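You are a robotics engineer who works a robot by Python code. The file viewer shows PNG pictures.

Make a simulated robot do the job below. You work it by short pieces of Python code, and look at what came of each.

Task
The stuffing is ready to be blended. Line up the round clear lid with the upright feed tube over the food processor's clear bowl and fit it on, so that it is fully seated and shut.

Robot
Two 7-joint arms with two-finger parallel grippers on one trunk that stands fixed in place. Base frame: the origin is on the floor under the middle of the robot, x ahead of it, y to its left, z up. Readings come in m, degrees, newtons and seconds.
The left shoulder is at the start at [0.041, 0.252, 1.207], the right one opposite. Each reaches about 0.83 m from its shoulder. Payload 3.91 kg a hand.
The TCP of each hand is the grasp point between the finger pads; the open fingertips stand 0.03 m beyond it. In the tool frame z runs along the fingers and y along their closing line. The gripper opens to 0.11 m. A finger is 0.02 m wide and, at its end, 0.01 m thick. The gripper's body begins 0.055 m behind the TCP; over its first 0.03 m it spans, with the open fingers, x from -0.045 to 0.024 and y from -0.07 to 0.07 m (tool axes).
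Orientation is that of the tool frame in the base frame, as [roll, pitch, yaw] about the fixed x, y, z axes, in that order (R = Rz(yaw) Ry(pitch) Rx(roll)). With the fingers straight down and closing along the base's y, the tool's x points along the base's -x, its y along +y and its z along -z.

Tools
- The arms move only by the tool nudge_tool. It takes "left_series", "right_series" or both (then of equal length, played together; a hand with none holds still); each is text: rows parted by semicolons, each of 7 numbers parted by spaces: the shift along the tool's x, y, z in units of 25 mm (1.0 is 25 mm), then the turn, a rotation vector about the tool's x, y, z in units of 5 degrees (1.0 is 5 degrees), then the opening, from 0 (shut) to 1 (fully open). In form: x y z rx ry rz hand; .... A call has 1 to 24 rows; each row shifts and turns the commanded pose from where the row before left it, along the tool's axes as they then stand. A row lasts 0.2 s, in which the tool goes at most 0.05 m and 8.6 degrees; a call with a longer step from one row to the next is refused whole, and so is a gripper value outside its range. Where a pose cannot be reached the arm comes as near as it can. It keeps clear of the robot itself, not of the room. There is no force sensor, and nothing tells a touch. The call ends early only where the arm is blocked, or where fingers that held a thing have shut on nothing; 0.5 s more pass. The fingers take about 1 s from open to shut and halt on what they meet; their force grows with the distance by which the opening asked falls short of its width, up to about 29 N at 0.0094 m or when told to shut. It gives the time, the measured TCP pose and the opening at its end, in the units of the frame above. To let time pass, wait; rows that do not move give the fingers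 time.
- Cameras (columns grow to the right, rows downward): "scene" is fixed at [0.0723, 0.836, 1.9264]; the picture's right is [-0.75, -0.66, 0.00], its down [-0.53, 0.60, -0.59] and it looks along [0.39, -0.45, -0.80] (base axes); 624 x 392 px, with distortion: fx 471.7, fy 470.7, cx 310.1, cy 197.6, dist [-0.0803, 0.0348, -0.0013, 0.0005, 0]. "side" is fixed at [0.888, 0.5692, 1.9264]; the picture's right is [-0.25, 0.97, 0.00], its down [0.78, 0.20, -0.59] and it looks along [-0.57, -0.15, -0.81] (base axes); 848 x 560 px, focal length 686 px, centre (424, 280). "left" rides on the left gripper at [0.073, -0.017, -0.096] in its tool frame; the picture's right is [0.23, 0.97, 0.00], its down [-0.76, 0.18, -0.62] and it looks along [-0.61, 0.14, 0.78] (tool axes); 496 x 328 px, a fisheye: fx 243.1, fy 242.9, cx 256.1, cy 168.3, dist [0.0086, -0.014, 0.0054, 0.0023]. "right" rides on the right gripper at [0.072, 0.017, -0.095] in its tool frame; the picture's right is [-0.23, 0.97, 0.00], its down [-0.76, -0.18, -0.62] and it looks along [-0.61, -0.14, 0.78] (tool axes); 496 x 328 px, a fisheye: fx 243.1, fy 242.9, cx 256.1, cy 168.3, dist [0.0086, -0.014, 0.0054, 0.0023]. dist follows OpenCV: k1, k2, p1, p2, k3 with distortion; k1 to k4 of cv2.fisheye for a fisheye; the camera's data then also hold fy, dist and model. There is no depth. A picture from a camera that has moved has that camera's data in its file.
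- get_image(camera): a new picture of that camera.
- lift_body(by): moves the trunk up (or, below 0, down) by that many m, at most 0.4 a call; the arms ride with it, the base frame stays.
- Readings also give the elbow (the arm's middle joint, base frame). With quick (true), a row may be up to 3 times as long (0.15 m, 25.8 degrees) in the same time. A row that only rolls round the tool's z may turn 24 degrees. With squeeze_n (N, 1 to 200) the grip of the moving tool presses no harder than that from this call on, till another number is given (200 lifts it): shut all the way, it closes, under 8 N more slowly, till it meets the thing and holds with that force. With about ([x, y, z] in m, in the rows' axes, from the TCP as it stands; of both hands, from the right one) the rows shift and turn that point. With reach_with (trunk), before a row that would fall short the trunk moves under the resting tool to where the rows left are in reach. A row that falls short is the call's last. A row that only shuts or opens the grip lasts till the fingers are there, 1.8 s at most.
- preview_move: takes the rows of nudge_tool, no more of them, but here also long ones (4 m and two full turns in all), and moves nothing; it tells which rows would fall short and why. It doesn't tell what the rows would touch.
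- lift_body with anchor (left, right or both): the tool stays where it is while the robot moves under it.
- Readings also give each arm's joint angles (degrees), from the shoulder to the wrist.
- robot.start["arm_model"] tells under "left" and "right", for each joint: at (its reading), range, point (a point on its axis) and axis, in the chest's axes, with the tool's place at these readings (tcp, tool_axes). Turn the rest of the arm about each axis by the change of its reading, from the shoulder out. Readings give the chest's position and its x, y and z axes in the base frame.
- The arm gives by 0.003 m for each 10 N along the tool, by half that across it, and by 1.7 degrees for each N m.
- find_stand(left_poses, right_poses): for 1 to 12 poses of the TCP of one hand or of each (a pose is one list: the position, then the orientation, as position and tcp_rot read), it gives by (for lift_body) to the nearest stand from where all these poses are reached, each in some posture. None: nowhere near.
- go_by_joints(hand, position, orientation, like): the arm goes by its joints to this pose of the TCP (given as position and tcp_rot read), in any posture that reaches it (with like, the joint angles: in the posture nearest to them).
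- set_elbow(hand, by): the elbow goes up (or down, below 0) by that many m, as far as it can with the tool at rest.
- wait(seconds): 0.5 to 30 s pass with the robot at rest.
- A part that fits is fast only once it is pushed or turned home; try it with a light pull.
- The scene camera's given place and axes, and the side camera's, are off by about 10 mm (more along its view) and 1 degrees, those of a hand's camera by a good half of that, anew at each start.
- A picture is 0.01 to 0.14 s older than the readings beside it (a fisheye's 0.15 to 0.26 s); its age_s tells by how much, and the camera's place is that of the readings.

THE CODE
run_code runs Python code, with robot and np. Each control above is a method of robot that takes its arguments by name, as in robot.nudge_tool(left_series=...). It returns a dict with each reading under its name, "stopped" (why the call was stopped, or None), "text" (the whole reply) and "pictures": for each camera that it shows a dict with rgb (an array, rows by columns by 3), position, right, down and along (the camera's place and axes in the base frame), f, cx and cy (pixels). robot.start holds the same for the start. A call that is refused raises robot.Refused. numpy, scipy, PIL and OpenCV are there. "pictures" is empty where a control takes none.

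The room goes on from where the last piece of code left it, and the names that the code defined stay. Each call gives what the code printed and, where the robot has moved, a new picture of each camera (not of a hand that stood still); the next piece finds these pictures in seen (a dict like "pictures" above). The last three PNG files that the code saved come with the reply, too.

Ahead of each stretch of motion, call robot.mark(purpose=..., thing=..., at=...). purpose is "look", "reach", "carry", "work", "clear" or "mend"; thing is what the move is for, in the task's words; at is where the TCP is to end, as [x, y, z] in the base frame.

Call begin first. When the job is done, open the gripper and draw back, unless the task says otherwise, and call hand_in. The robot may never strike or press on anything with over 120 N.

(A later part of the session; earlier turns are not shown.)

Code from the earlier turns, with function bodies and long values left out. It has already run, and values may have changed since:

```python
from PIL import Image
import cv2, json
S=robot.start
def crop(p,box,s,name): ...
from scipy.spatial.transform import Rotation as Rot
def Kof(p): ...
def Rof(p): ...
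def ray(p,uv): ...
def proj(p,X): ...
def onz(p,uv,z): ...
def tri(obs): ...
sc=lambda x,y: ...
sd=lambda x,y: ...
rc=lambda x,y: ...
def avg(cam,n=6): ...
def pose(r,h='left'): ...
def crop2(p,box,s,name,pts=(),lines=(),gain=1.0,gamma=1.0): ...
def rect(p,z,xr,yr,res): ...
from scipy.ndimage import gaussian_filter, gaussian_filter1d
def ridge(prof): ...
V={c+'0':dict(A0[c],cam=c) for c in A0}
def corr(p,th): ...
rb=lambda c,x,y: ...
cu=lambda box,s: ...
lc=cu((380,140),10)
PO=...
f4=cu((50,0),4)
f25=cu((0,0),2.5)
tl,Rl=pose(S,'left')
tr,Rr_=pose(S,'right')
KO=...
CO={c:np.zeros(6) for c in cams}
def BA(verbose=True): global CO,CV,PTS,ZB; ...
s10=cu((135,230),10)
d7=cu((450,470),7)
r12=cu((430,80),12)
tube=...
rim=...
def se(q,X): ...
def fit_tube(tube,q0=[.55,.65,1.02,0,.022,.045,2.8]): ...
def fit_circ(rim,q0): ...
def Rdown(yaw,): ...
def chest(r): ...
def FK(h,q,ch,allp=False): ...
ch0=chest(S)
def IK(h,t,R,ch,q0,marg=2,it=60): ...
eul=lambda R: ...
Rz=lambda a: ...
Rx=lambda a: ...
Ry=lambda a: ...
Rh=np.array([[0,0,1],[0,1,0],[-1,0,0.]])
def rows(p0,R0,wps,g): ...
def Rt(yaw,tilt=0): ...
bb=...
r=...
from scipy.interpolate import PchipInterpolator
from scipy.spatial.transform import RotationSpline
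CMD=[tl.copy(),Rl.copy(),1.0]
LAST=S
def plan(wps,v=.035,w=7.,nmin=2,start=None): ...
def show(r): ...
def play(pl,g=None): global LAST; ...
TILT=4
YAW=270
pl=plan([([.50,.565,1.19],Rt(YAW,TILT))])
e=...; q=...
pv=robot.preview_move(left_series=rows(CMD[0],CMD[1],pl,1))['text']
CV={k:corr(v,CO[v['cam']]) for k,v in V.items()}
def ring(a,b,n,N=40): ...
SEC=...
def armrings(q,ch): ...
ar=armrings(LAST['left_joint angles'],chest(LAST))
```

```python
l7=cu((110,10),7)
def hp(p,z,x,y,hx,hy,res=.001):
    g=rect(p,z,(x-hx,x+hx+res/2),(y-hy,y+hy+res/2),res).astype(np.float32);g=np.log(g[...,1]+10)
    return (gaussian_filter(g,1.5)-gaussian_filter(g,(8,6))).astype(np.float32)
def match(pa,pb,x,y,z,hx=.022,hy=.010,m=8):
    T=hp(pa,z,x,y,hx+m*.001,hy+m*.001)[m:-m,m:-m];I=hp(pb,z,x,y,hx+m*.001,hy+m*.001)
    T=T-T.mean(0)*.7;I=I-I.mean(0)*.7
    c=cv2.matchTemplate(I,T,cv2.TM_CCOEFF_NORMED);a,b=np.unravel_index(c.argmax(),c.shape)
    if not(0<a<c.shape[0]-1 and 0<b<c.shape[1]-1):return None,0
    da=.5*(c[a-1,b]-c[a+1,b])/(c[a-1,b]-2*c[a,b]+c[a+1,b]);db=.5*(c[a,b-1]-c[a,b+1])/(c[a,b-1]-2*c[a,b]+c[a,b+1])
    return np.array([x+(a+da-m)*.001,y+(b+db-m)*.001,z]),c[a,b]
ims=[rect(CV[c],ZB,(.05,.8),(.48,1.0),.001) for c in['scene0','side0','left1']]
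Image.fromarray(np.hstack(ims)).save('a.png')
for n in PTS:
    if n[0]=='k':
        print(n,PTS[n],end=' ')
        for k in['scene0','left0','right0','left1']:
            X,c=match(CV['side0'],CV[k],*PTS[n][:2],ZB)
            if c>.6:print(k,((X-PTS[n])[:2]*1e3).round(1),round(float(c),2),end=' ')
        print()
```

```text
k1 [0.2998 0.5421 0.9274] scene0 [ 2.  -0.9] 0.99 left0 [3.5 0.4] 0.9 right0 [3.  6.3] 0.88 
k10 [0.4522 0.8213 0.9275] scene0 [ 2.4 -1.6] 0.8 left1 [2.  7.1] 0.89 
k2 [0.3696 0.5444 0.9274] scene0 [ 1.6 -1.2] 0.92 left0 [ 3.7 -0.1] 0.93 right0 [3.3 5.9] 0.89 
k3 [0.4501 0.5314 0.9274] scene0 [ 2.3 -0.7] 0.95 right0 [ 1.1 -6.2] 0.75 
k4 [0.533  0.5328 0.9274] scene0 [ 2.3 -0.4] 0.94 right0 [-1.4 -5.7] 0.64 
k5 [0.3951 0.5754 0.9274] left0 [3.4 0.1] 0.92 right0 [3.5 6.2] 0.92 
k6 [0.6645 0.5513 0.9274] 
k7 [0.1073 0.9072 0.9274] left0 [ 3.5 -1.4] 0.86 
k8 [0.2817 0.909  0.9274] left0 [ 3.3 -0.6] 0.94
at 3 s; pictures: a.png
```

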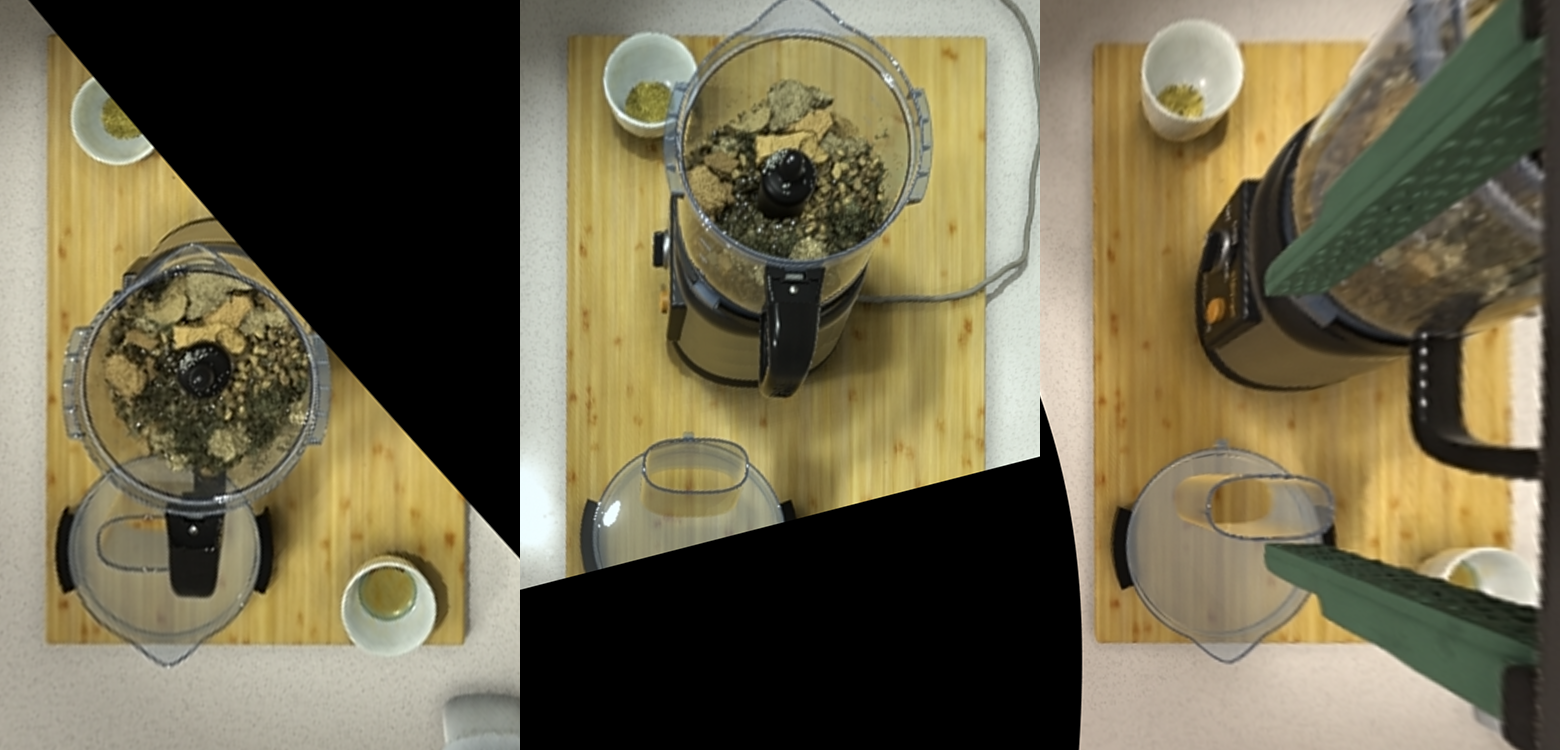

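```python
KN={'k1':('side0',.2998,.5441),'k2':('side0',.3696,.5464),'k3':('side0',.450,.544),'k5':('side0',.395,.5754),'k10':('side0',.452,.8213),
'k7':('side0',.112,.9072),'k8':('side0',.2817,.909),'k6':('scene0',.668,.5513),'k11':('side0',.481,.577),'k12':('side0',.478,.726),'k13':('side0',.53,.85),'k14':('side0',.16,.545),'k15':('scene0',.585,.80)}
vis={'k1':'scene0 left0 right0 left1','k2':'scene0 left0 right0 left1','k3':'scene0 right0 left1','k5':'left0 right0 left1','k10':'scene0','k7':'left0','k8':'left0',
'k6':'left0 right0 left1','k11':'right0 left1','k12':'left1','k13':'scene0 left1','k14':'left0 left1','k15':'left1'}
def rematch(m):
    global PO
    PO=[o for o in PO if o[0][0]!='k']
    for n,(ref,x,y) in KN.items():
        ob=[]
        for k in vis[n].split():
            X,c=match(CV[ref],CV[k],x,y,ZB,hx=.018,m=m)
            if c>.7:ob.append((n,k,proj(CV[k],X)[0],.35));print(n,k,((X[:2]-[x,y])*1e3).round(1),round(float(c),2),end=' | ')
        if ob:PO+=ob+[(n,ref,proj(CV[ref],[x,y,ZB])[0],.35)]
    print()
PO+=[('lspout','scene0',s10(198,207),.6),('lspout','right0',r12(330,833),.6),('lspout','left1',l7(77,530),.6),
('c1','scene0',s10(948,298),.6),('c1','side0',d7(146,272),.6),('c1','left1',l7(765,158),.7),('c2','scene0',s10(717,100),.6),('c2','left1',l7(378,123),.7)]
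rematch(13);BA(False);rematch(6);BA()
tube['left1']=[l7(*u) for u in[(540,700),(550,635),(580,573),(625,543),(675,538),(740,555),(782,598),(800,670),(795,750),(775,850),(745,920),(710,955),(670,967),(610,955),(560,922),(538,850),(535,770)]]
rim['left1']=[l7(*u) for u in[(200,325),(250,262),(320,207),(780,248),(850,318),(905,400),(938,490),(947,580),(910,720),(870,785),(820,835),(215,722),(260,780),(310,825)]]
TB,e=fit_tube(tube);print(TB,e);LR,e=fit_circ(rim,[.6,.65,.95,.095]);print(LR,e)
```

```text
k1 scene0 [ 1.9 -1. ] 0.97 | k1 left0 [3.4 0.2] 0.9 | k1 right0 [2.9 6.3] 0.89 | k1 left1 [5.2 7.8] 0.97 | k2 scene0 [ 1.6 -1.4] 0.86 | k2 left0 [ 3.6 -0.2] 0.91 | k2 right0 [3.2 5.9] 0.87 | k2 left1 [4.3 8.3] 0.94 | k3 right0 [3.2 6.6] 0.86 | k3 left1 [3.3 9. ] 0.96 | k5 left0 [3.4 0.1] 0.92 | k5 right0 [3.4 6.3] 0.91 | k5 left1 [3.9 8.2] 0.98 | k10 scene0 [ 2.  -1.3] 0.81 | k7 left0 [ 3.9 -0.9] 0.97 | k8 left0 [ 3.4 -0.7] 0.93 | k6 left0 [-1.1  1.4] 0.7 | k6 left1 [-1.6 11.7] 0.86 | k11 left1 [2.9 8.9] 0.93 | k12 left1 [2.2 7.9] 0.98 | k14 left0 [ 5.4 -0. ] 0.86 | k14 left1 [3.6 6.6] 0.8 | 
k1 scene0 [-0.1  0.1] 0.98 | k1 left0 [-0.3 -0.1] 0.87 | k1 right0 [ 0.4 -0.1] 0.87 | k1 left1 [ 1.4 -0.5] 0.97 | k2 scene0 [-0.4 -0.2] 0.95 | k2 left0 [-0.1 -0.6] 0.91 | k2 right0 [ 0.1 -0.3] 0.88 | k2 left1 [ 0.7 -0. ] 0.96 | k3 scene0 [ 0.2 -0.3] 0.82 | k3 right0 [-0.2  0.5] 0.91 | k3 left1 [0.3 0.6] 0.98 | k5 left0 [-0.1 -0.7] 0.94 | k5 right0 [ 0.1 -1. ] 0.94 | k5 left1 [ 0.4 -0.1] 0.97 | k10 scene0 [-0.2  1.1] 0.83 | k7 left0 [0.  0.6] 0.96 | k8 left0 [-0.1  0.5] 0.95 | k6 left0 [ 1.3 -1.2] 0.91 | k6 right0 [-0.3  0.5] 0.89 | k6 left1 [-0.8  1.7] 0.99 | k11 left1 [-0.   0.6] 0.93 | k12 left1 [-0.8  0.4] 0.97 | k14 left0 [-0.3 -0.3] 0.82 | 
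scene0 rms 0.39 [('K', [2.0, -1.3])]
side0 rms 0.48 [('K', [-1.3, 1.5]), ('K', [0.8, 1.8]), ('K', [-1.8, 0.4])]
left0 rms 0.88 [('spin', [-1.2, -0.4]), ('K', [-4.6, -0.8]), ('K', [0.4, 1.9])]
right0 rms 0.19 []
left1 rms 0.24 []
[ 0.3529  0.1547  0.4032 -0.0011  0.9298] [0.0019 0.0018 0.0006 0.0021 0.0014]
scene [ 0.0016  0.0052 -0.0052] [-0.3637  0.7875  0.0916]
side [ 0.0016 -0.004  -0.0019] [ 0.3386 -0.0932 -0.1191]
left [ 0.0013 -0.0008 -0.0101] [0.0409 0.7044 0.0296]
right [ 0.0033  0.0044 -0.0142] [ 0.0785  0.3833 -0.2056]
bspout [0.24   0.7172 1.1647] [0.001  0.0009 0.0016]
c1 [0.554  0.553  0.9397] [0.001  0.001  0.0022]
c2 [0.6329 0.5548 0.9458] [0.0019 0.0013 0.0037]
l1 [0.3946 0.8149 1.1565] [0.0012 0.0012 0.002 ]
l2 [0.3061 0.6237 1.16  ] [0.0012 0.001  0.002 ]
lspout [0.7044 0.6577 0.9444] [0.0019 0.0016 0.0026]
screw [0.4629 0.716  1.1558] [0.0009 0.0009 0.0016]
spin [0.3529 0.7191 1.1405] [0.0011 0.001  0.0019]
[ 0.5476  0.6535  1.0141 -0.0077  0.0244  0.0476  2.8024] 0.0007227110622870314
[0.5927 0.6537 0.9405 0.0959] 0.0014949964429911437
at 3 s; pictures: none, as the robot has not moved
```

```python
from scipy.spatial import cKDTree
def ony(p,uv,y):
    d=ray(p,uv); t=(y-p['position'][1])/d[:,1]; return p['position']+d*t[:,None]
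print(ony(CV['left1'],[f25(517,533),f25(535,485),f25(560,465)],.703),ony(CV['left0'],[lc(215,925),lc(150,905),lc(90,700)],.717))
BC=np.array([.3525,.7185])
th=np.radians(np.arange(0,360,1.));cs=np.c_[np.cos(th),np.sin(th)]
OB=[np.c_[BC+.096*cs,0*th+z] for z in np.arange(1.165,1.0,-.005)]+[np.c_[BC+.104*cs,0*th+z][np.abs(cs[:,1])>.91] for z in(1.16,1.152)]
OB=np.vstack(OB);HB=np.array([[x,y,z] for x in np.arange(.445,.531,.003) for y in(.697,.717,.737) for z in np.arange(1.03,1.158,.003) if z<1.158-(x-.47)*.3])
tB,tH=cKDTree(OB),cKDTree(HB)
SEC=[(.06,.052,.046,3.5),(.075,.058,.052,3.5),(.09,.058,.052,3.5),(.105,.056,.052,3.5),(.12,.054,.052,3.5),(.135,.051,.05,3.5),(.15,.048,.048,3.5),(.18,.038,.038,2.5),(.25,.04,.04,2.5),(.30,.05,.05,2.5)]
def clear(q,ch):
    A=np.vstack(armrings(q,ch));return round(tB.query(A)[0].min(),4),round(tH.query(A)[0].min(),4)
def sim(pl,r,pr=False):
    q=r['left_joint angles'];ch=chest(r);off=FK('left',q,ch)[0]-pose(r)[0];ch=(ch[0]-off,ch[1]);cl=[]
    for p,R in pl:
        q,e=IK('left',p,R,ch,q);cl.append(clear(q,ch))
        if pr:print(p,q.round(),round(e,4),cl[-1])
    return q.round(),np.min(cl,0)
for dy,tilt,z in((0,4,.985),(0,7,.985),(0,7,1.0),(0,6,1.0),(0,8,.985),(0,9,.985),(0,8,1.0)):
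    pk=np.array([.5476,.6535-dy,z]);pc=np.array([.3976,.7185+dy,z+.224])
    w=[(pk+[-.002,-.012,.07],Rt(270,tilt)),(pk,Rt(270,tilt)),(pk+[-.005,-.04,.08],Rt(270,tilt)),([.47,.57,1.24],Rt(320,tilt)),([.42,.64,1.25],Rt(400,tilt)),(pc+[0,0,.025],Rt(450,tilt)),(pc,Rt(450,tilt))]
    sh=np.array([.041,.252,1.207])
    print(dy,tilt,z,sim(plan(w[:2]),LAST),[np.linalg.norm(p-.19*R[:,2]-sh).round(4) for p,R in(w[1],w[-2],w[-1])],robot.preview_move(left_series=rows(CMD[0],CMD[1],w,.78))['text'])
```

```text
[[0.5215 0.703  1.1244]
 [0.5169 0.703  1.0944]
 [0.5061 0.703  1.0786]] [[0.5085 0.717  1.1592]
 [0.5274 0.717  1.1369]
 [0.5152 0.717  1.067 ]]
0 4 0.985 (array([ -63.,  136.,   31.,   23.,  -41.,   75., -119.]), array([0.0176, 0.0007])) [np.float64(0.6391), np.float64(0.6358), np.float64(0.6277)] every row is in reach
0 7 0.985 (array([ -59.,  135.,   28.,   30.,  -45.,   71., -115.]), array([0.0208, 0.001 ])) [np.float64(0.6332), np.float64(0.643), np.float64(0.635)] every row is in reach
0 7 1.0 (array([ -57.,  135.,   28.,   31.,  -45.,   72., -115.]), array([0.0264, 0.0013])) [np.float64(0.6326), np.float64(0.6481), np.float64(0.6397)] left hand would fall short: row 6 (row 6: the arm is stretched; short by 0.009 m and 5.0 degrees; another posture of the arm reaches the last pose; with reach_with the robot looks for a place from which the rows are in reach)
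0 6 1.0 (array([ -58.,  135.,   29.,   29.,  -44.,   74., -116.]), array([0.0249, 0.0012])) [np.float64(0.6345), np.float64(0.6458), np.float64(0.6373)] every row is in reach
0 8 0.985 (array([ -58.,  135.,   28.,   32.,  -46.,   70., -114.]), array([0.022 , 0.0011])) [np.float64(0.6312), np.float64(0.6453), np.float64(0.6374)] every row is in reach
0 9 0.985 (array([ -57.,  135.,   27.,   34.,  -47.,   69., -112.]), array([0.0235, 0.0011])) [np.float64(0.6293), np.float64(0.6477), np.float64(0.6398)] left hand would fall short: row 6 (row 6: the arm is stretched; short by 0.009 m and 5.0 degrees; another posture of the arm reaches the last pose; with reach_with the robot looks for a place from which the rows are in reach)
0 8 1.0 (array([ -56.,  135.,   27.,   33.,  -46.,   71., -114.]), array([0.0279, 0.0006])) [np.float64(0.6306), np.float64(0.6505), np.float64(0.6421)] left hand would fall short: row 6 (row 6: the arm is stretched; short by 0.014 m and 8.0 degrees; another posture of the arm reaches the last pose; with reach_with the robot looks for a place from which the rows are in reach)
at 3 s; pictures: scene, side
```

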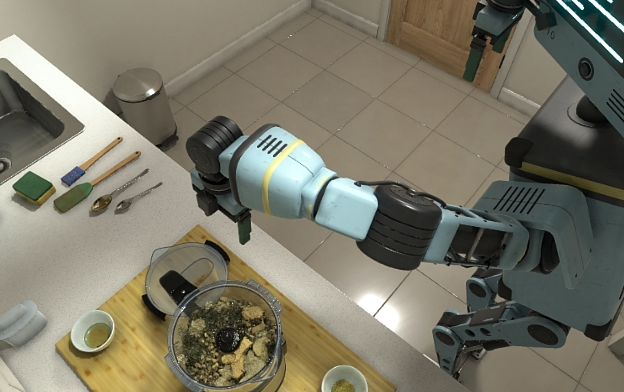

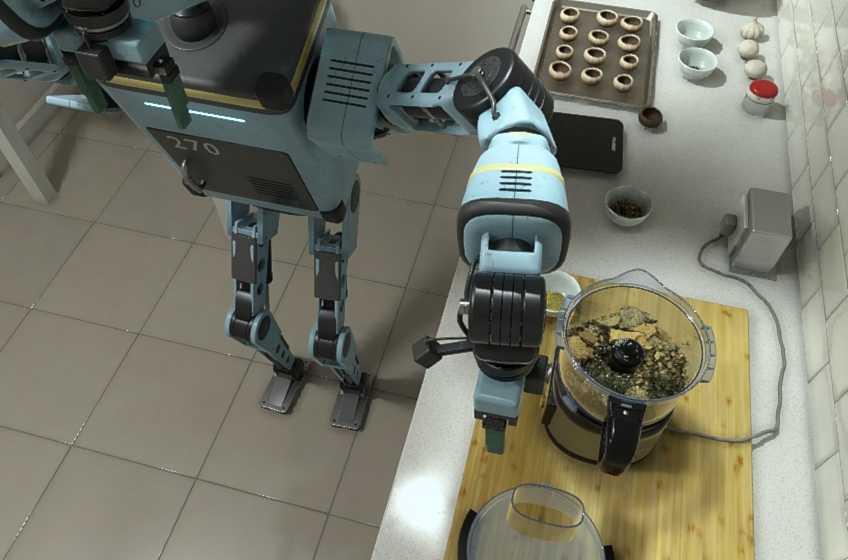

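```python
def onplane(p,uv,X0,n):
    d=ray(p,uv); t=((X0-p['position'])@n)/(d@n); return p['position']+d*t[:,None]
X=onplane(CV['side0'],[f4(*u) for u in[(838,45),(925,58),(940,156),(857,143)]],tl-.045*Rl[:,0],Rl[:,0]);print((X-tl)@Rl)
X=onplane(CV['side0'],[f4(*u) for u in[(100,213),(185,228),(225,322),(143,303)]],tr-.045*Rr_[:,0],Rr_[:,0]);print((X-tr)@Rr_)
def armrings(q,ch):
    t,R,P,Ax=FK('left',q,ch,True);W=P[5];f=Ax[4]*np.sign(Ax[4]@(P[4]-W));a=Ax[5];b=np.cross(f,a);o=[]
    for s,A,B,n in SEC:o.append(W+f*s+ring(A,B,n)@np.array([a,b]))
    for s in(-.036,.036):o.append(W+a*s+ring(.034,.034,2)@np.array([f,b]))
    for s in(.15,.135,.12):o.append(t-R[:,2]*s+ring(.036,.036,2)@R[:,:2].T)
    for s in(.055,.07,.09,.11):o.append(t-R[:,2]*s+ring(.024,.065,8,120)@R[:,:2].T)
    for s in(.065,.085,.105):o.append(t-R[:,2]*s-R[:,0]*.031+ring(.015,.015,8)@R[:,:2].T)
    return o
for dy,tilt,z in((0,4,.985),(0,5,.99),(0,6,.99)):
    pk=np.array([.5476,.6535-dy,z])
    w=[(pk+[0,-.014,.07],Rt(270,tilt)),(pk,Rt(270,tilt))]
    print(dy,tilt,z,sim(plan(w),LAST,tilt==5))
t1,R1=pose(LAST);ch=chest(LAST);q=LAST['left_joint angles'];off=FK('left',q,ch)[0]-t1;print(off)
ar=armrings(q,(ch[0]-off,ch[1]))
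crop2(CV['side1'],(440,260,600,470),5,'a.png',lines=ar[-3:],pts=[t1+R1@[x,-y,.03] for x in(-.01,.01) for y in(.0435,.0535)],gamma=.7)
crop2(CV['scene1'],(170,140,290,260),8,'b.png',lines=ar[-3:],pts=[t1+R1@[x,y,.03] for x in(-.01,.01) for y in(.0435,.0535)],gamma=.7)
```

```text
[[-0.045  -0.0133 -0.0935]
 [-0.045   0.0131 -0.0936]
 [-0.045   0.0122 -0.062 ]
 [-0.045  -0.0138 -0.0619]]
[[-0.045  -0.0135 -0.0957]
 [-0.045   0.013  -0.0956]
 [-0.045   0.0122 -0.0639]
 [-0.045  -0.0134 -0.0656]]
0 4 0.985 (array([ -63.,  136.,   31.,   23.,  -41.,   75., -119.]), array([0.0176, 0.006 ]))
[0.5094 0.5773 1.176 ] [-21. 133.  20.  60. -53.  84. -99.] 0.0 (np.float64(0.0905), np.float64(0.1203))
[0.5261 0.5993 1.1462] [ -29.  134.   22.   52.  -51.   83. -104.] 0.0 (np.float64(0.0671), np.float64(0.0881))
[0.5388 0.6177 1.1146] [ -37.  134.   24.   44.  -49.   81. -108.] 0.0 (np.float64(0.0543), np.float64(0.0568))
[0.5462 0.6324 1.0814] [ -45.  135.   25.   37.  -47.   80. -112.] 0.0 (np.float64(0.0527), np.float64(0.0276))
[0.5476 0.6431 1.0468] [ -51.  135.   27.   33.  -46.   77. -114.] 0.0002 (np.float64(0.049), np.float64(0.0157))
[0.5476 0.6509 1.0094] [ -57.  135.   29.   29.  -44.   75. -117.] 0.0 (np.float64(0.0288), np.float64(0.0087))
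[0.5476 0.6535 0.99  ] [ -61.  136.   30.   26.  -42.   74. -118.] 0.0001 (np.float64(0.0199), np.float64(0.0068))
0 5 0.99 (array([ -61.,  136.,   30.,   26.,  -42.,   74., -118.]), array([0.0199, 0.0068]))
0 6 0.99 (array([ -60.,  135.,   29.,   29.,  -44.,   73., -116.]), array([0.0209, 0.0076]))
[-0.0004  0.0001 -0.002 ]
at 3 s; pictures: a.png, b.png
```

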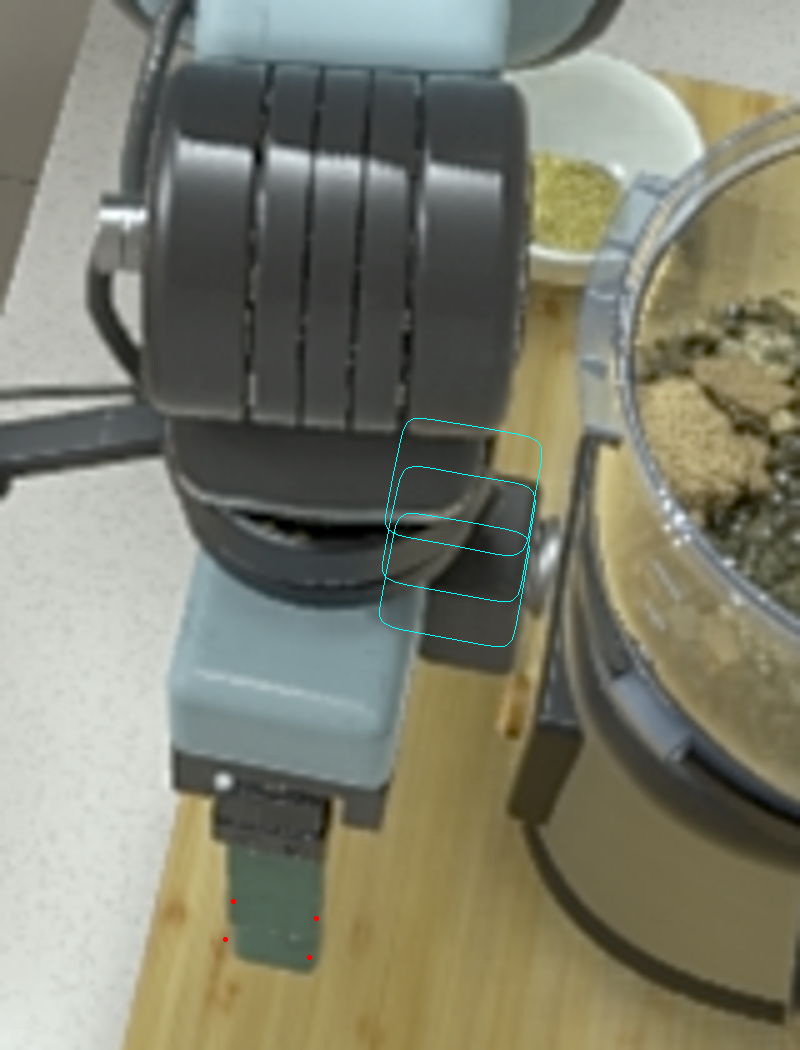

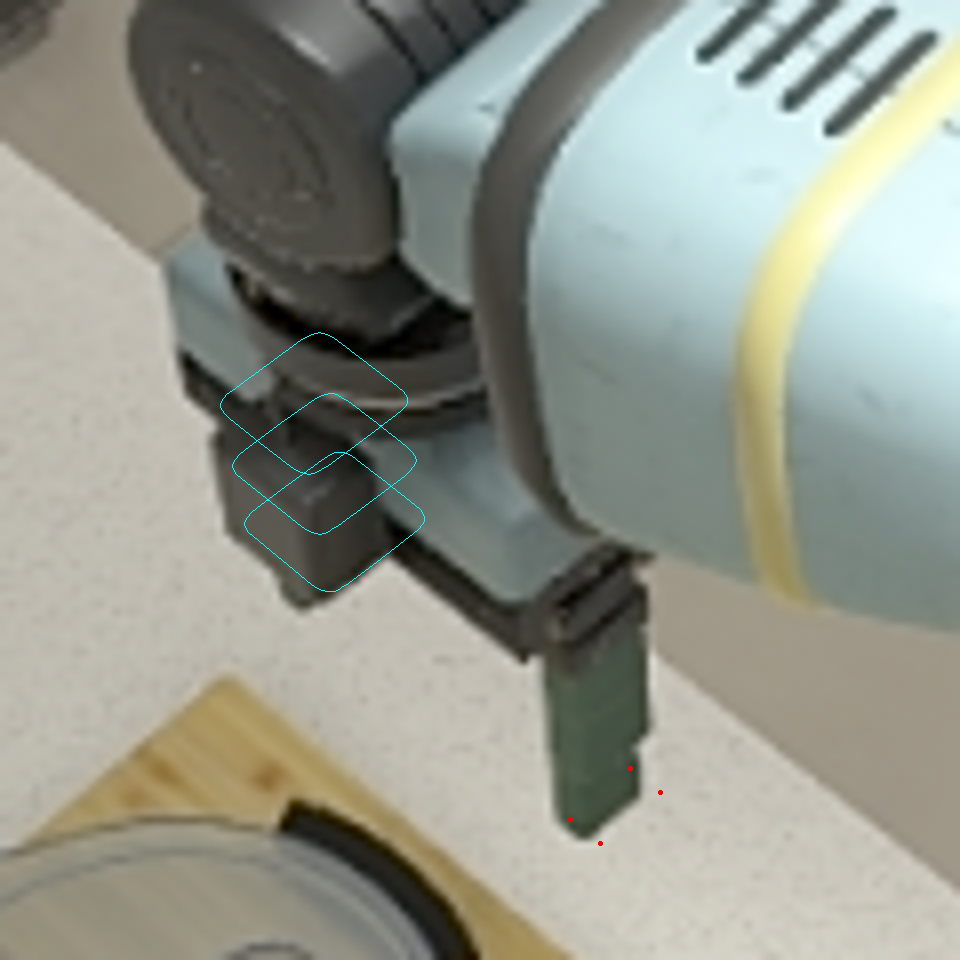

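```python
TILT=5
PK=np.array([.5470,.6535,.988])
play(plan([(PK+[0,-.011,.072],Rt(270,TILT))],v=.03))
V['left2']=dict(avg('left'),cam='left');V['side2']=dict(avg('side'),cam='side');V['scene2']=dict(avg('scene'),cam='scene')
R2=LAST
CV={k:corr(v,CO[v['cam']]) for k,v in V.items()}
def tubeline(q,z=None):
    return np.c_[ring(q[4],q[5],q[6])@Rz(np.degrees(q[3]))[:2,:2].T+q[:2],np.full(41,q[2] if z is None else z)]
def circ(q): return np.c_[ring(q[3],q[3],2,90)+q[:2],np.full(91,q[2])]
crop2(CV['left2'],(100,20,420,260),4,'a.png',lines=[tubeline(TB),circ(LR)])
```

```text
{'stopped': None, 'time': 5.1, 'left_position': [0.5463, 0.6423, 1.0603], 'left_tcp_rot': [179.9, 4.9, -90.0], 'left_gripper_width': 0.087, 'left_joint angles': [-49.0, 135.1, 26.1, 33.1, -45.6, 78.8, -114.5], 'left_elbow': [0.2799, 0.4779, 1.2766], "left joints allow a turn about the tool's z of": [60.0, -290.0], 'chest position': [0.0204, 0.0008, 1.2129]}
err mm [-0.7 -0.2  0.3] deg [-0.1   0.1   0.01]
at 5 s; pictures: scene, left, side, a.png
```

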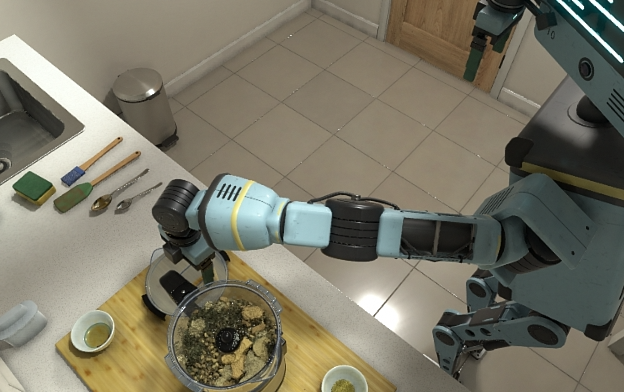

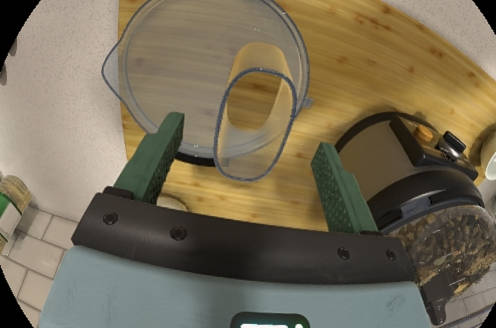

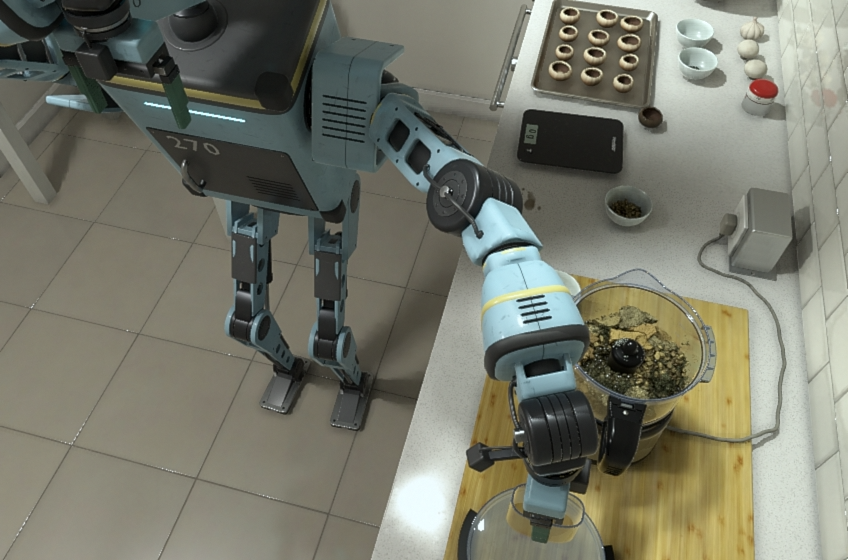

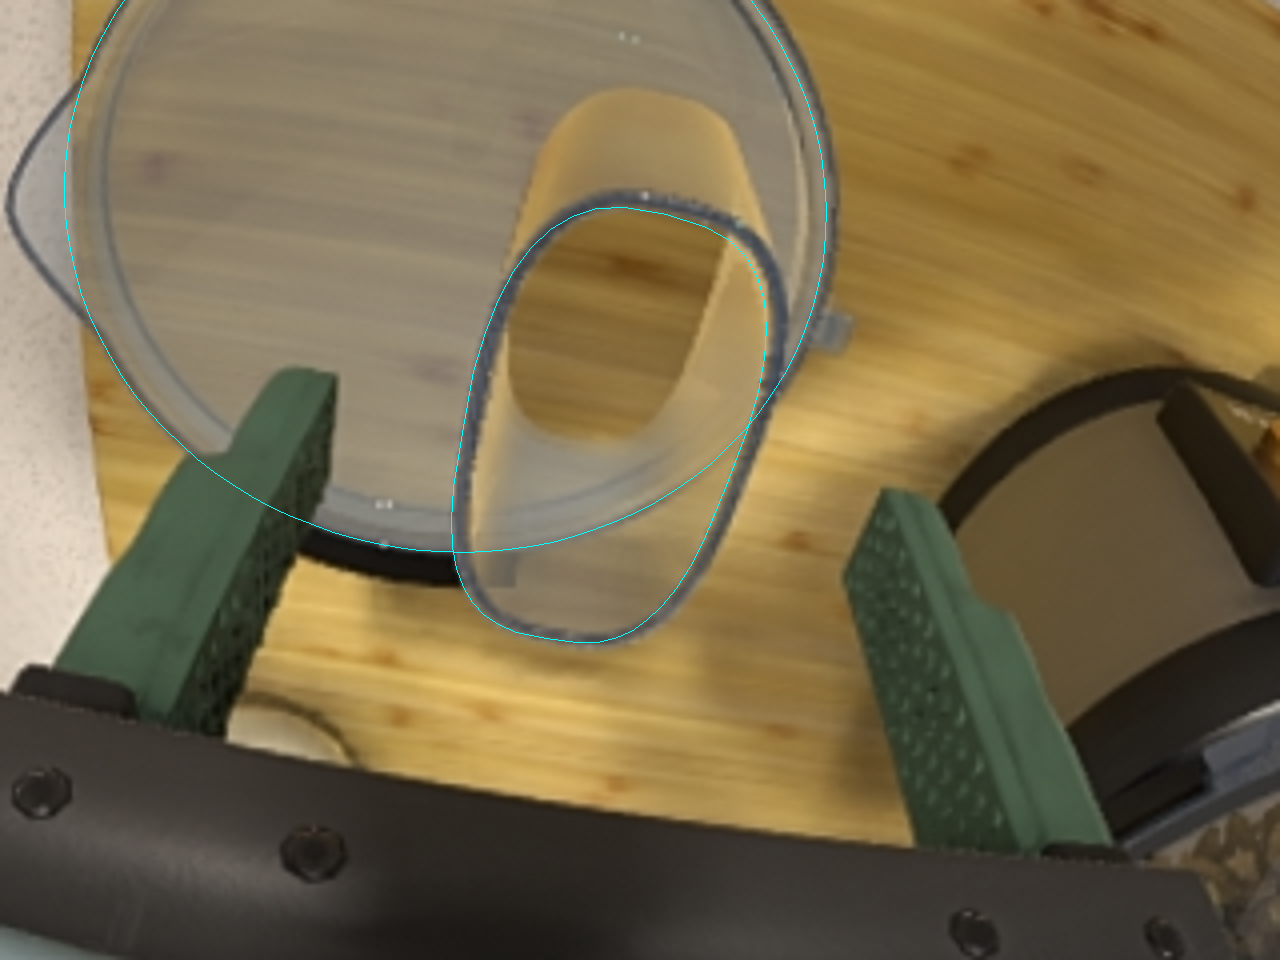

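```python
m4=cu((100,20),4)
for n in('k5','k11','k12','k13'):vis[n]+=' left2'
KN['k16']=('left1',.585,.81);vis['k16']='left2';KN['k17']=('left1',.44,.545);vis['k17']='left2'
PO+=[('lspout','left2',m4(10,203),.7),('tab1','left2',m4(853,315),.6),('tab1','left1',l7(982,628),.6),('tab1','side0',d7(652,77),.6),
('tab2','left2',m4(843,353),.6),('tab2','left1',l7(972,668),.6),('tab2','side0',d7(697,88),.6)]
e5=cu((440,260),5);e8=cu((170,140),8)
KO+=[(t1+R1@[0,-.0535,.03],'side1',e5(277,966),1.2),(t1+R1@[0,.0535,.03],'scene1',e8(612,817),1.0)]
rematch(8);BA()
tube['left2']=[m4(*u) for u in[(620,194),(680,203),(740,227),(772,270),(781,330),(768,410),(740,495),(705,570),(660,625),(600,643),(530,632),(485,612),(463,560),(464,480),(483,380),(512,285),(545,232),(580,205)]]
rim['left2']=[m4(*u) for u in[(770,12),(810,85),(833,170),(833,270),(795,375),(110,360),(150,420),(100,45),(115,15)]]
TB,e=fit_tube(tube);print(TB,e);LR,e=fit_circ(rim,[.6,.65,.95,.095]);print(LR,e)
print(fit_tube({k:tube[k] for k in('left1','left2')}),fit_circ({k:rim[k] for k in('left1','left2')},LR))
d=PTS['lspout']-(PTS['tab1']+PTS['tab2'])/2;print('lid yaw',np.degrees(np.arctan2(d[1],d[0])))
d=PTS['screw']-PTS['bspout'];print('bowl yaw',np.degrees(np.arctan2(d[1],d[0])))
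```

```text
k1 scene0 [ 0.4 -0.2] 0.97 | k1 left0 [-0.   0.2] 0.82 | k1 right0 [0.4 0. ] 0.83 | k1 left1 [ 0.8 -0.8] 0.97 | k2 scene0 [-0.1 -0.4] 0.95 | k2 left0 [ 0.4 -0.3] 0.87 | k2 right0 [ 0.1 -0.2] 0.84 | k2 left1 [ 0.7 -0.4] 0.93 | k3 scene0 [ 0.4 -0.4] 0.83 | k3 right0 [-0.3  0.8] 0.9 | k3 left1 [0.2 0.3] 0.98 | k5 left0 [ 0.2 -0.6] 0.94 | k5 right0 [ 0.  -1.1] 0.94 | k5 left1 [ 0.2 -0.4] 0.97 | k5 left2 [-2.8 -2.2] 0.98 | k10 scene0 [0.  0.4] 0.81 | k7 left0 [0.1 0.7] 0.97 | k8 left0 [-0.1  0.7] 0.95 | k6 left0 [ 1.5 -0.6] 0.87 | k6 right0 [-0.6  0.9] 0.88 | k6 left1 [-0.7  1.8] 0.99 | k11 left1 [-0.6  0.4] 0.92 | k11 left2 [-3.2 -2.2] 0.77 | k12 left1 [-1.1  0.3] 0.97 | k12 left2 [-3.6 -1.5] 0.82 | k17 left2 [-3.9 -1.3] 0.74 | 
scene0 rms 0.53 [('K', [2.6, -1.5]), ('K', [1.3, -1.5])]
side0 rms 0.63 [('K', [-3.1, 1.4]), ('K', [-1.7, 1.4]), ('K', [-2.0, 0.1])]
left0 rms 0.95 [('spin', [-1.2, -0.5]), ('K', [-4.6, -1.8]), ('K', [-1.7, 0.9])]
right0 rms 0.18 []
left1 rms 0.49 [('lspout', [-0.3, -1.4])]
side1 rms 0.89 []
scene1 rms 1.07 [('K', [1.4, 0.6])]
left2 rms 0.52 [('lspout', [-0.4, 1.3])]
[ 0.3506  0.1586  0.4014 -0.0017  0.9334] [0.0017 0.0017 0.0005 0.0018 0.0012]
scene [0.0032 0.002  0.0008] [-0.5583  0.7625  0.1792]
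side [-0.0012 -0.0073  0.0045] [ 0.2311  0.0682 -0.1567]
left [ 0.0015 -0.0001 -0.0079] [0.1396 0.8355 0.1955]
right [ 0.0065  0.0046 -0.0126] [ 0.2654  0.3915 -0.146 ]
bspout [0.2404 0.7148 1.1672] [0.001  0.0008 0.0015]
c1 [0.5517 0.5525 0.9431] [0.0009 0.0009 0.0021]
c2 [0.6292 0.5544 0.95  ] [0.0018 0.0012 0.0036]
l1 [0.3937 0.8116 1.1592] [0.0012 0.001  0.0019]
l2 [0.3058 0.622  1.1621] [0.0011 0.0009 0.0019]
lspout [0.701  0.6549 0.9451] [0.0018 0.0015 0.0027]
screw [0.4615 0.7134 1.1582] [0.0009 0.0008 0.0014]
spin [0.3523 0.7167 1.143 ] [0.0011 0.0009 0.0018]
tab1 [0.4864 0.646  0.9436] [0.0011 0.0012 0.0027]
tab2 [0.4864 0.6554 0.946 ] [0.0011 0.0011 0.0025]
[ 0.5454  0.6515  1.017  -0.0049  0.0241  0.0471  2.8293] 0.0007170760915466345
[0.5899 0.6523 0.9438 0.0949] 0.0014532218929747473
(array([0.5451, 0.6503, 1.0184, 0.0089, 0.0238, 0.0465, 2.8575]), np.float64(0.0005129015627522253)) (array([0.5884, 0.6513, 0.9487, 0.0927]), np.float64(0.0005773446524790235))
lid yaw 1.1246135353182212
bowl yaw -0.36419835503569026
at 5 s; pictures: none, as the robot has not moved
```

```python
PK=np.array([.5455,.6512,.992]);YP=270.6
r=play(plan([(PK,Rt(YP,TILT))],v=.02),.66)
if not r['stopped'] and np.linalg.norm(pose(r)[0]-PK)<.003:
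    V['left3']=dict(avg('left'),cam='left');R3=r
    play([(CMD[0],CMD[1])],0)
    G4={c:dict(avg(c),cam=c) for c in('left','side','scene')};R4=LAST
    crop2(V['left3'],(0,0,496,328),2.5,'a.png');crop2(G4['left'],(0,0,496,328),2.5,'b.png')
```

```text
{'stopped': None, 'time': 6.5, 'left_position': [0.5438, 0.651, 0.9917], 'left_tcp_rot': [179.7, 5.0, -89.4], 'left_gripper_width': 0.073, 'left_joint angles': [-58.4, 134.9, 27.6, 30.2, -42.8, 73.0, -115.7], 'left_elbow': [0.2846, 0.4745, 1.2368], "left joints allow a turn about the tool's z of": [60.0, -300.0], 'chest position': [0.0202, 0.0009, 1.2129]}
err mm [-1.7 -0.2 -0.3] deg [-0.    0.3   0.03]
{'stopped': None, 'time': 7.5, 'left_position': [0.5443, 0.6517, 0.9922], 'left_tcp_rot': [179.8, 5.0, -89.5], 'left_gripper_width': 0.0517, 'left_joint angles': [-58.5, 135.0, 27.7, 29.9, -42.6, 73.1, -115.9], 'left_elbow': [0.2877, 0.4756, 1.2378], "left joints allow a turn about the tool's z of": [60.0, -300.0], 'chest position': [0.0205, 0.0009, 1.2129]}
err mm [-1.2  0.5  0.2] deg [-0.    0.2  -0.08]
at 8 s; pictures: scene, left, side, a.png, b.png
```

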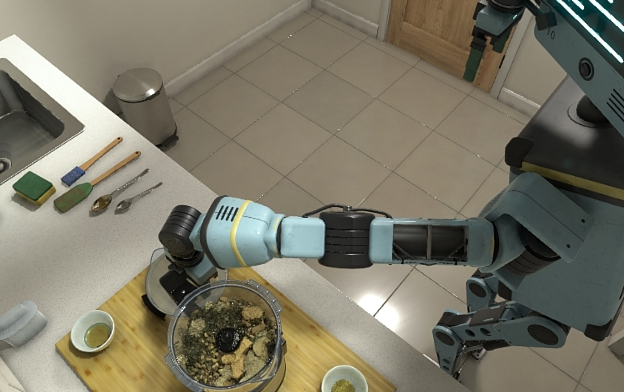

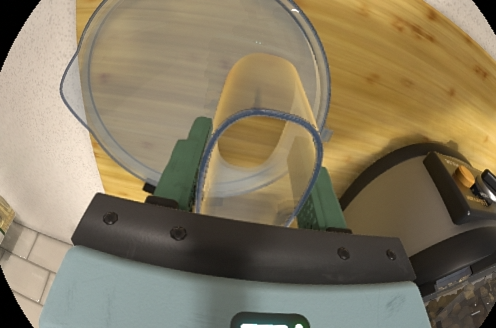

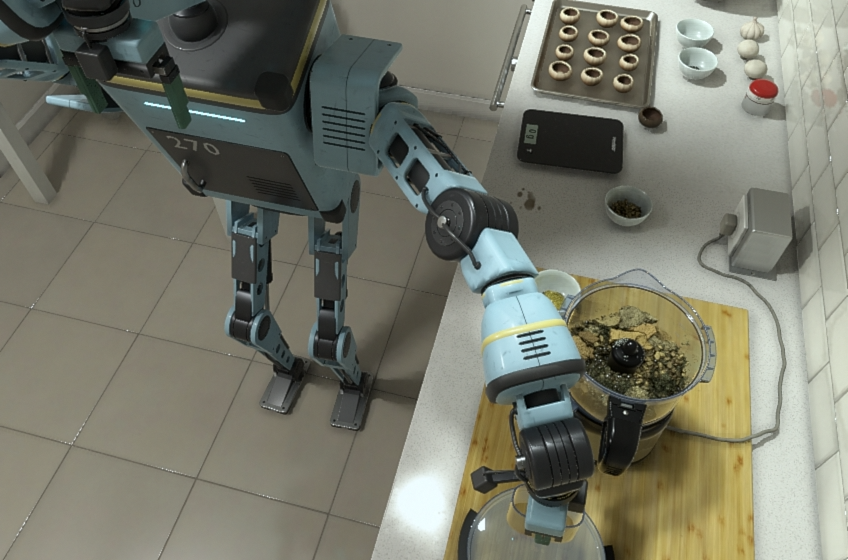

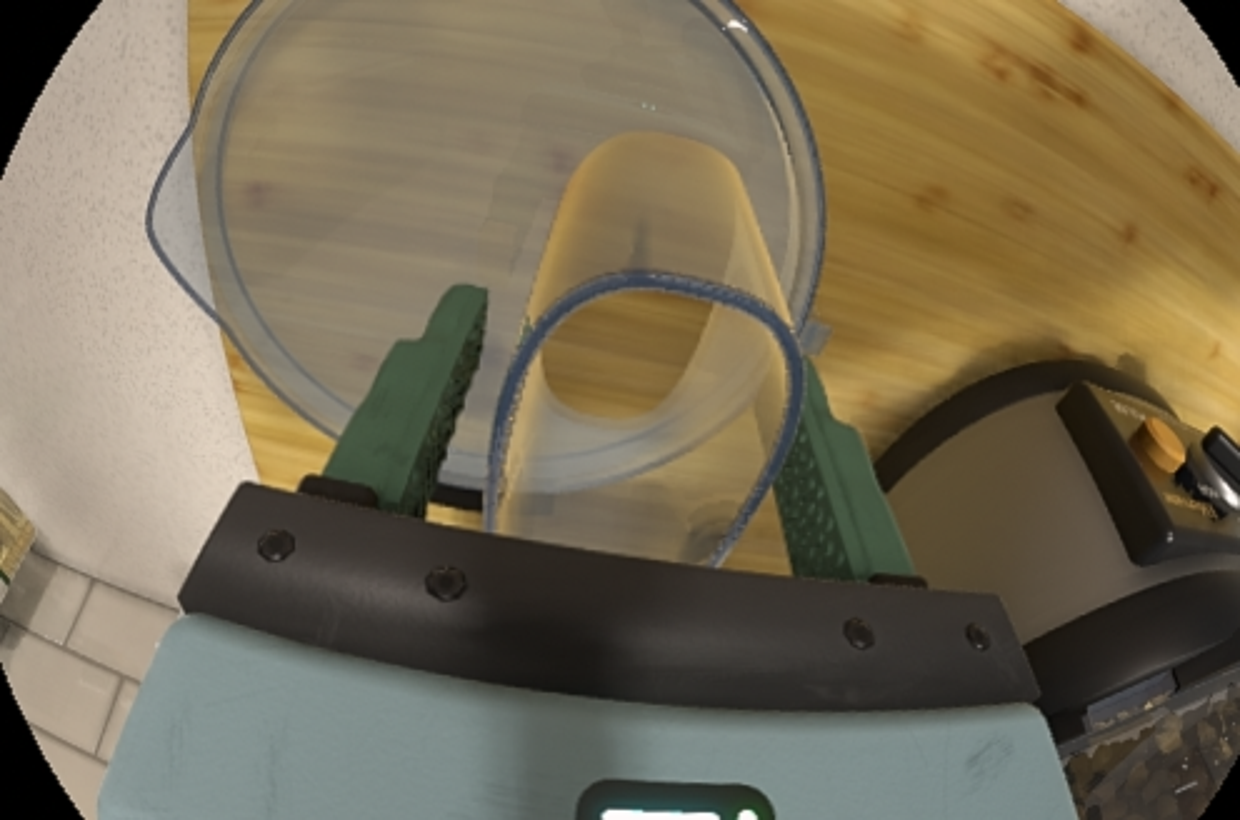

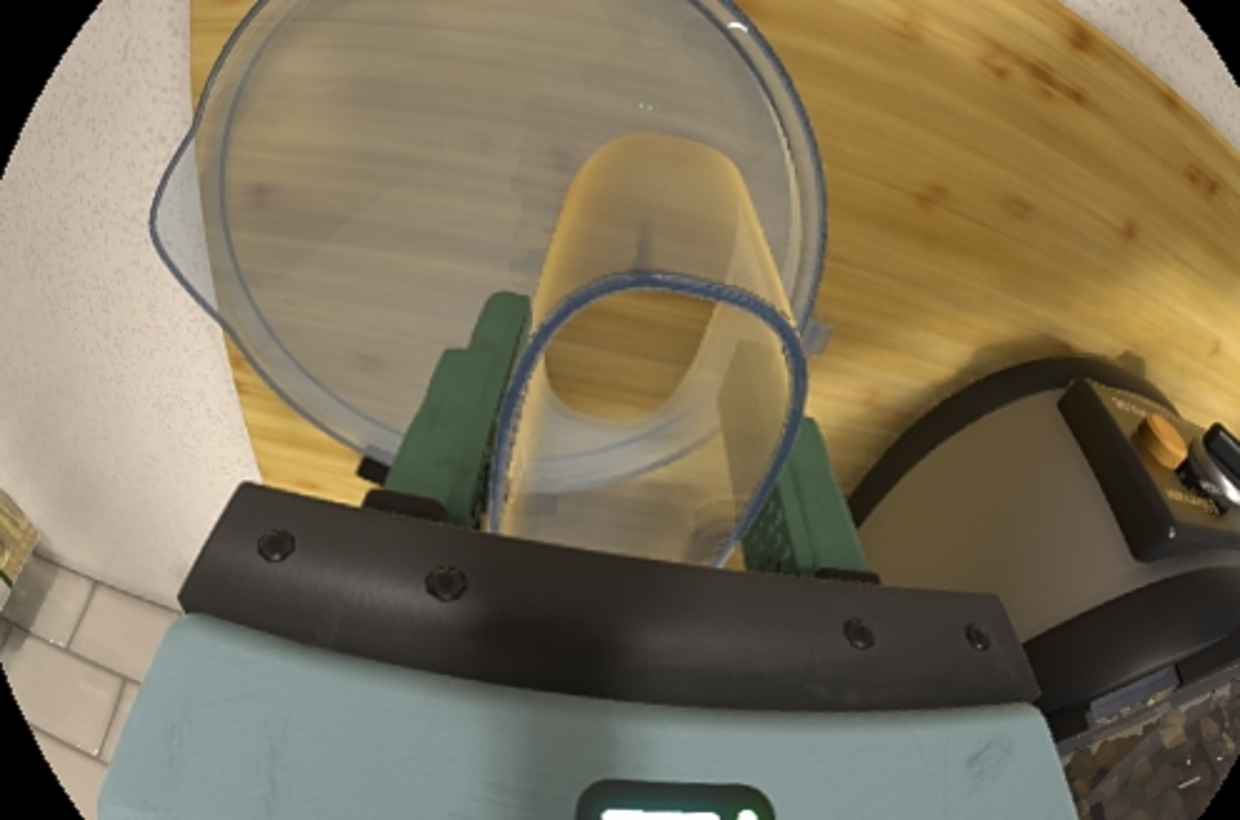

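```python
t4,Rg=pose(R4)
LC0=np.array([.5888,.6518,.946]);LY=.7     # lid centre and yaw as gripped
offT=Rg.T@(LC0-t4);RLT=Rg.T@Rz(LY)          # lid in the tool frame
def tool_for(c,yaw,Rextra=np.eye(3)):
    R=Rextra@Rz(yaw)@RLT.T;return np.array(c)-R@offT,R
BC=np.array([.3515,.7160]);BY=-.3
way=[([.588,.638,.972],LY),([.58,.572,1.035],10),([.552,.555,1.145],50),([.50,.59,1.222],97),([.405,.67,1.222],153),([*BC,1.198],180+BY)]
pl=plan([tool_for(*w) for w in way],v=.035,w=8.2)
lidp=np.vstack([np.c_[r_*cs[m],np.full(m.sum(),z)] for r_,m in((.096,th>-1),(.108,np.abs(cs[:,1])>.9),(.114,cs[:,0]>.98),(.105,cs[:,0]<-.99)) for z in(-.014,.004)])
print(len(pl),[round(min(tB.query(X)[0].min(),tH.query(X)[0].min())*1e3) for X in[p+R@offT+lidp@(R@RLT).T for p,R in pl]])
print(sim(pl,LAST,True))
print(robot.preview_move(left_series=rows(CMD[0],CMD[1],pl[::-1][::2][::-1],0))['text'])
```

```text
28 [63, 50, 29, 18, 28, 34, 38, 40, 41, 44, 43, 36, 30, 33, 40, 43, 43, 43, 43, 43, 43, 43, 43, 42, 37, 29, 22, 19]
[0.5447 0.6466 1.0027] [ -56.  135.   27.   33.  -44.   73. -114.] 0.0 (np.float64(0.0266), np.float64(0.0113))
[0.5432 0.6351 1.0218] [ -50.  134.   25.   39.  -46.   73. -111.] 0.0 (np.float64(0.0421), np.float64(0.0222))
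[0.5407 0.6095 1.0443] [ -42.  134.   22.   49.  -48.   72. -103.] 0.0001 (np.float64(0.0619), np.float64(0.0478))
[0.5382 0.5812 1.0644] [-36. 134.  20.  57. -50.  73. -94.] 0.0 (np.float64(0.0811), np.float64(0.076))
[0.5357 0.5624 1.0849] [-32. 135.  19.  61. -50.  74. -87.] 0.0 (np.float64(0.0965), np.float64(0.0949))
[0.5332 0.5499 1.107 ] [-29. 137.  17.  62. -48.  76. -79.] 0.0 (np.float64(0.1069), np.float64(0.1112))
[0.5308 0.5388 1.1297] [-26. 138.  16.  63. -47.  78. -71.] 0.0 (np.float64(0.1204), np.float64(0.1293))
[0.5283 0.5297 1.1519] [-24. 140.  15.  62. -45.  81. -64.] 0.0 (np.float64(0.1329), np.float64(0.1448))
[0.5258 0.5236 1.1724] [-22. 142.  14.  61. -43.  83. -56.] 0.0 (np.float64(0.1461), np.float64(0.1535))
[0.5232 0.5212 1.1902] [-21. 143.  13.  60. -41.  86. -49.] 0.0 (np.float64(0.1553), np.float64(0.1606))
[0.5206 0.522  1.2066] [-20. 144.  12.  57. -39.  88. -42.] 0.0 (np.float64(0.1637), np.float64(0.1665))
[0.5182 0.5244 1.2236] [-20. 145.  11.  54. -37.  91. -37.] 0.0 (np.float64(0.1689), np.float64(0.1731))
[0.5156 0.5282 1.2397] [-20. 145.  12.  51. -37.  94. -30.] 0.0 (np.float64(0.1728), np.float64(0.1801))
[0.5128 0.5329 1.2535] [-21. 145.  13.  48. -37.  97. -24.] 0.0 (np.float64(0.1766), np.float64(0.1859))
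[0.5097 0.5385 1.2634] [-21. 145.  13.  45. -37. 100. -18.] 0.0 (np.float64(0.1787), np.float64(0.1899))
[0.5059 0.5444 1.268 ] [-21. 145.  12.  43. -36. 101. -13.] 0.0 (np.float64(0.1774), np.float64(0.1903))
[0.5012 0.5517 1.2682] [-21. 144.  11.  43. -35. 101.  -6.] 0.0 (np.float64(0.1725), np.float64(0.1854))
[0.4951 0.562  1.2682] [-20. 144.   9.  42. -34. 101.  -1.] 0.0 (np.float64(0.1675), np.float64(0.1792))
[0.4879 0.575  1.2682] [-20. 143.   8.  41. -33. 101.   5.] 0.0 (np.float64(0.1631), np.float64(0.1739))
[0.4796 0.5899 1.2682] [-20. 142.   6.  39. -33. 102.  10.] 0.0 (np.float64(0.1588), np.float64(0.1701))
[0.4704 0.6062 1.2682] [-20. 141.   5.  37. -32. 102.  15.] 0.0 (np.float64(0.1563), np.float64(0.1673))
[0.4606 0.6232 1.2682] [-20. 139.   3.  35. -31. 103.  20.] 0.0 (np.float64(0.1558), np.float64(0.166))
[0.4503 0.6402 1.2682] [-21. 138.   2.  32. -31. 104.  25.] 0.0 (np.float64(0.1558), np.float64(0.1657))
[0.4394 0.6569 1.2676] [-21. 137.   1.  29. -30. 105.  30.] 0.0 (np.float64(0.1555), np.float64(0.1648))
[0.4266 0.6749 1.2625] [-21. 135.  -1.  28. -30. 105.  35.] 0.0 (np.float64(0.1507), np.float64(0.1593))
[0.4122 0.6942 1.2541] [-21. 133.  -2.  27. -30. 104.  40.] 0.0 (np.float64(0.1419), np.float64(0.1509))
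[0.4015 0.7082 1.2474] [-21. 131.  -3.  26. -30. 104.  43.] 0.0 (np.float64(0.1353), np.float64(0.1443))
[0.396  0.7153 1.2442] [-21. 131.  -4.  25. -30. 104.  44.] 0.0001 (np.float64(0.1321), np.float64(0.1412))
(array([-21., 131.,  -4.,  25., -30., 104.,  44.]), array([0.0266, 0.0113]))
every row is in reach
at 8 s; pictures: scene, side
```

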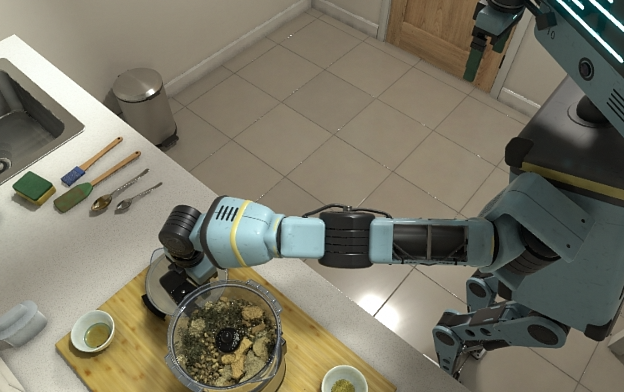

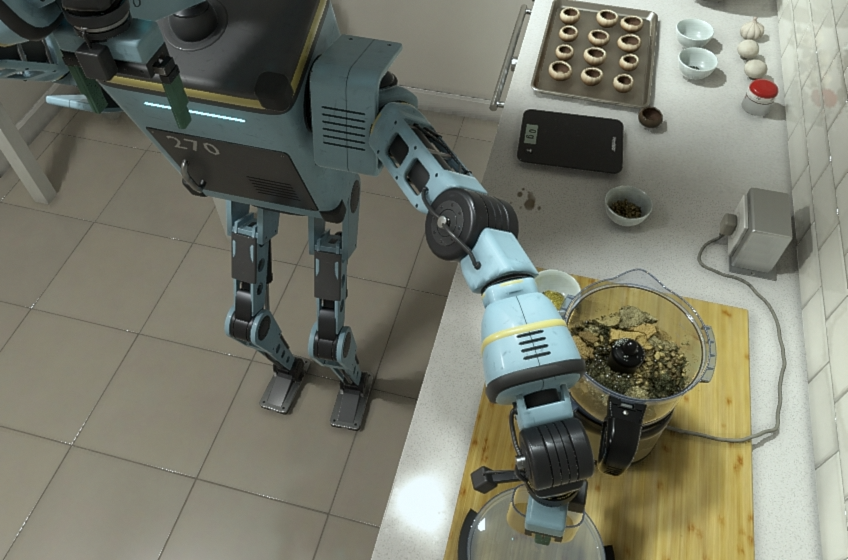

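```python
robot.mark(purpose='carry',thing='clear lid with the feed tube, onto the bowl',at=[.396,.715,1.215])
pl=plan([tool_for(*w) for w in way[:3]+[([.49,.597,1.222],103)]],v=.035,w=8.2);print(len(pl))
play(pl)
G5={c:dict(avg(c),cam=c) for c in('left','side','scene','right')};R5=LAST
crop2(G5['left'],(0,0,496,328),2.5,'a.png');crop2(G5['scene'],(120,150,320,350),5.5,'b.png');crop2(G5['side'],(440,260,730,540),4,'c.png')
```

```text
18
{'stopped': None, 'time': 11.6, 'left_position': [0.4999, 0.5531, 1.2666], 'left_tcp_rot': [-179.9, 5.2, 12.8], 'left_gripper_width': 0.0517, 'left_joint angles': [-21.4, 141.5, 18.7, 42.8, -41.9, 102.8, -3.9], 'left_elbow': [0.2308, 0.4501, 1.3948], "left joints allow a turn about the tool's z of": [170.0, -180.0], 'chest position': [0.0208, 0.001, 1.2129]}
err mm [ 0.3 -0.4 -1.6] deg [ 0.25  0.26 -0.03]
at 12 s; pictures: scene, left, side, a.png, b.png, c.png
```

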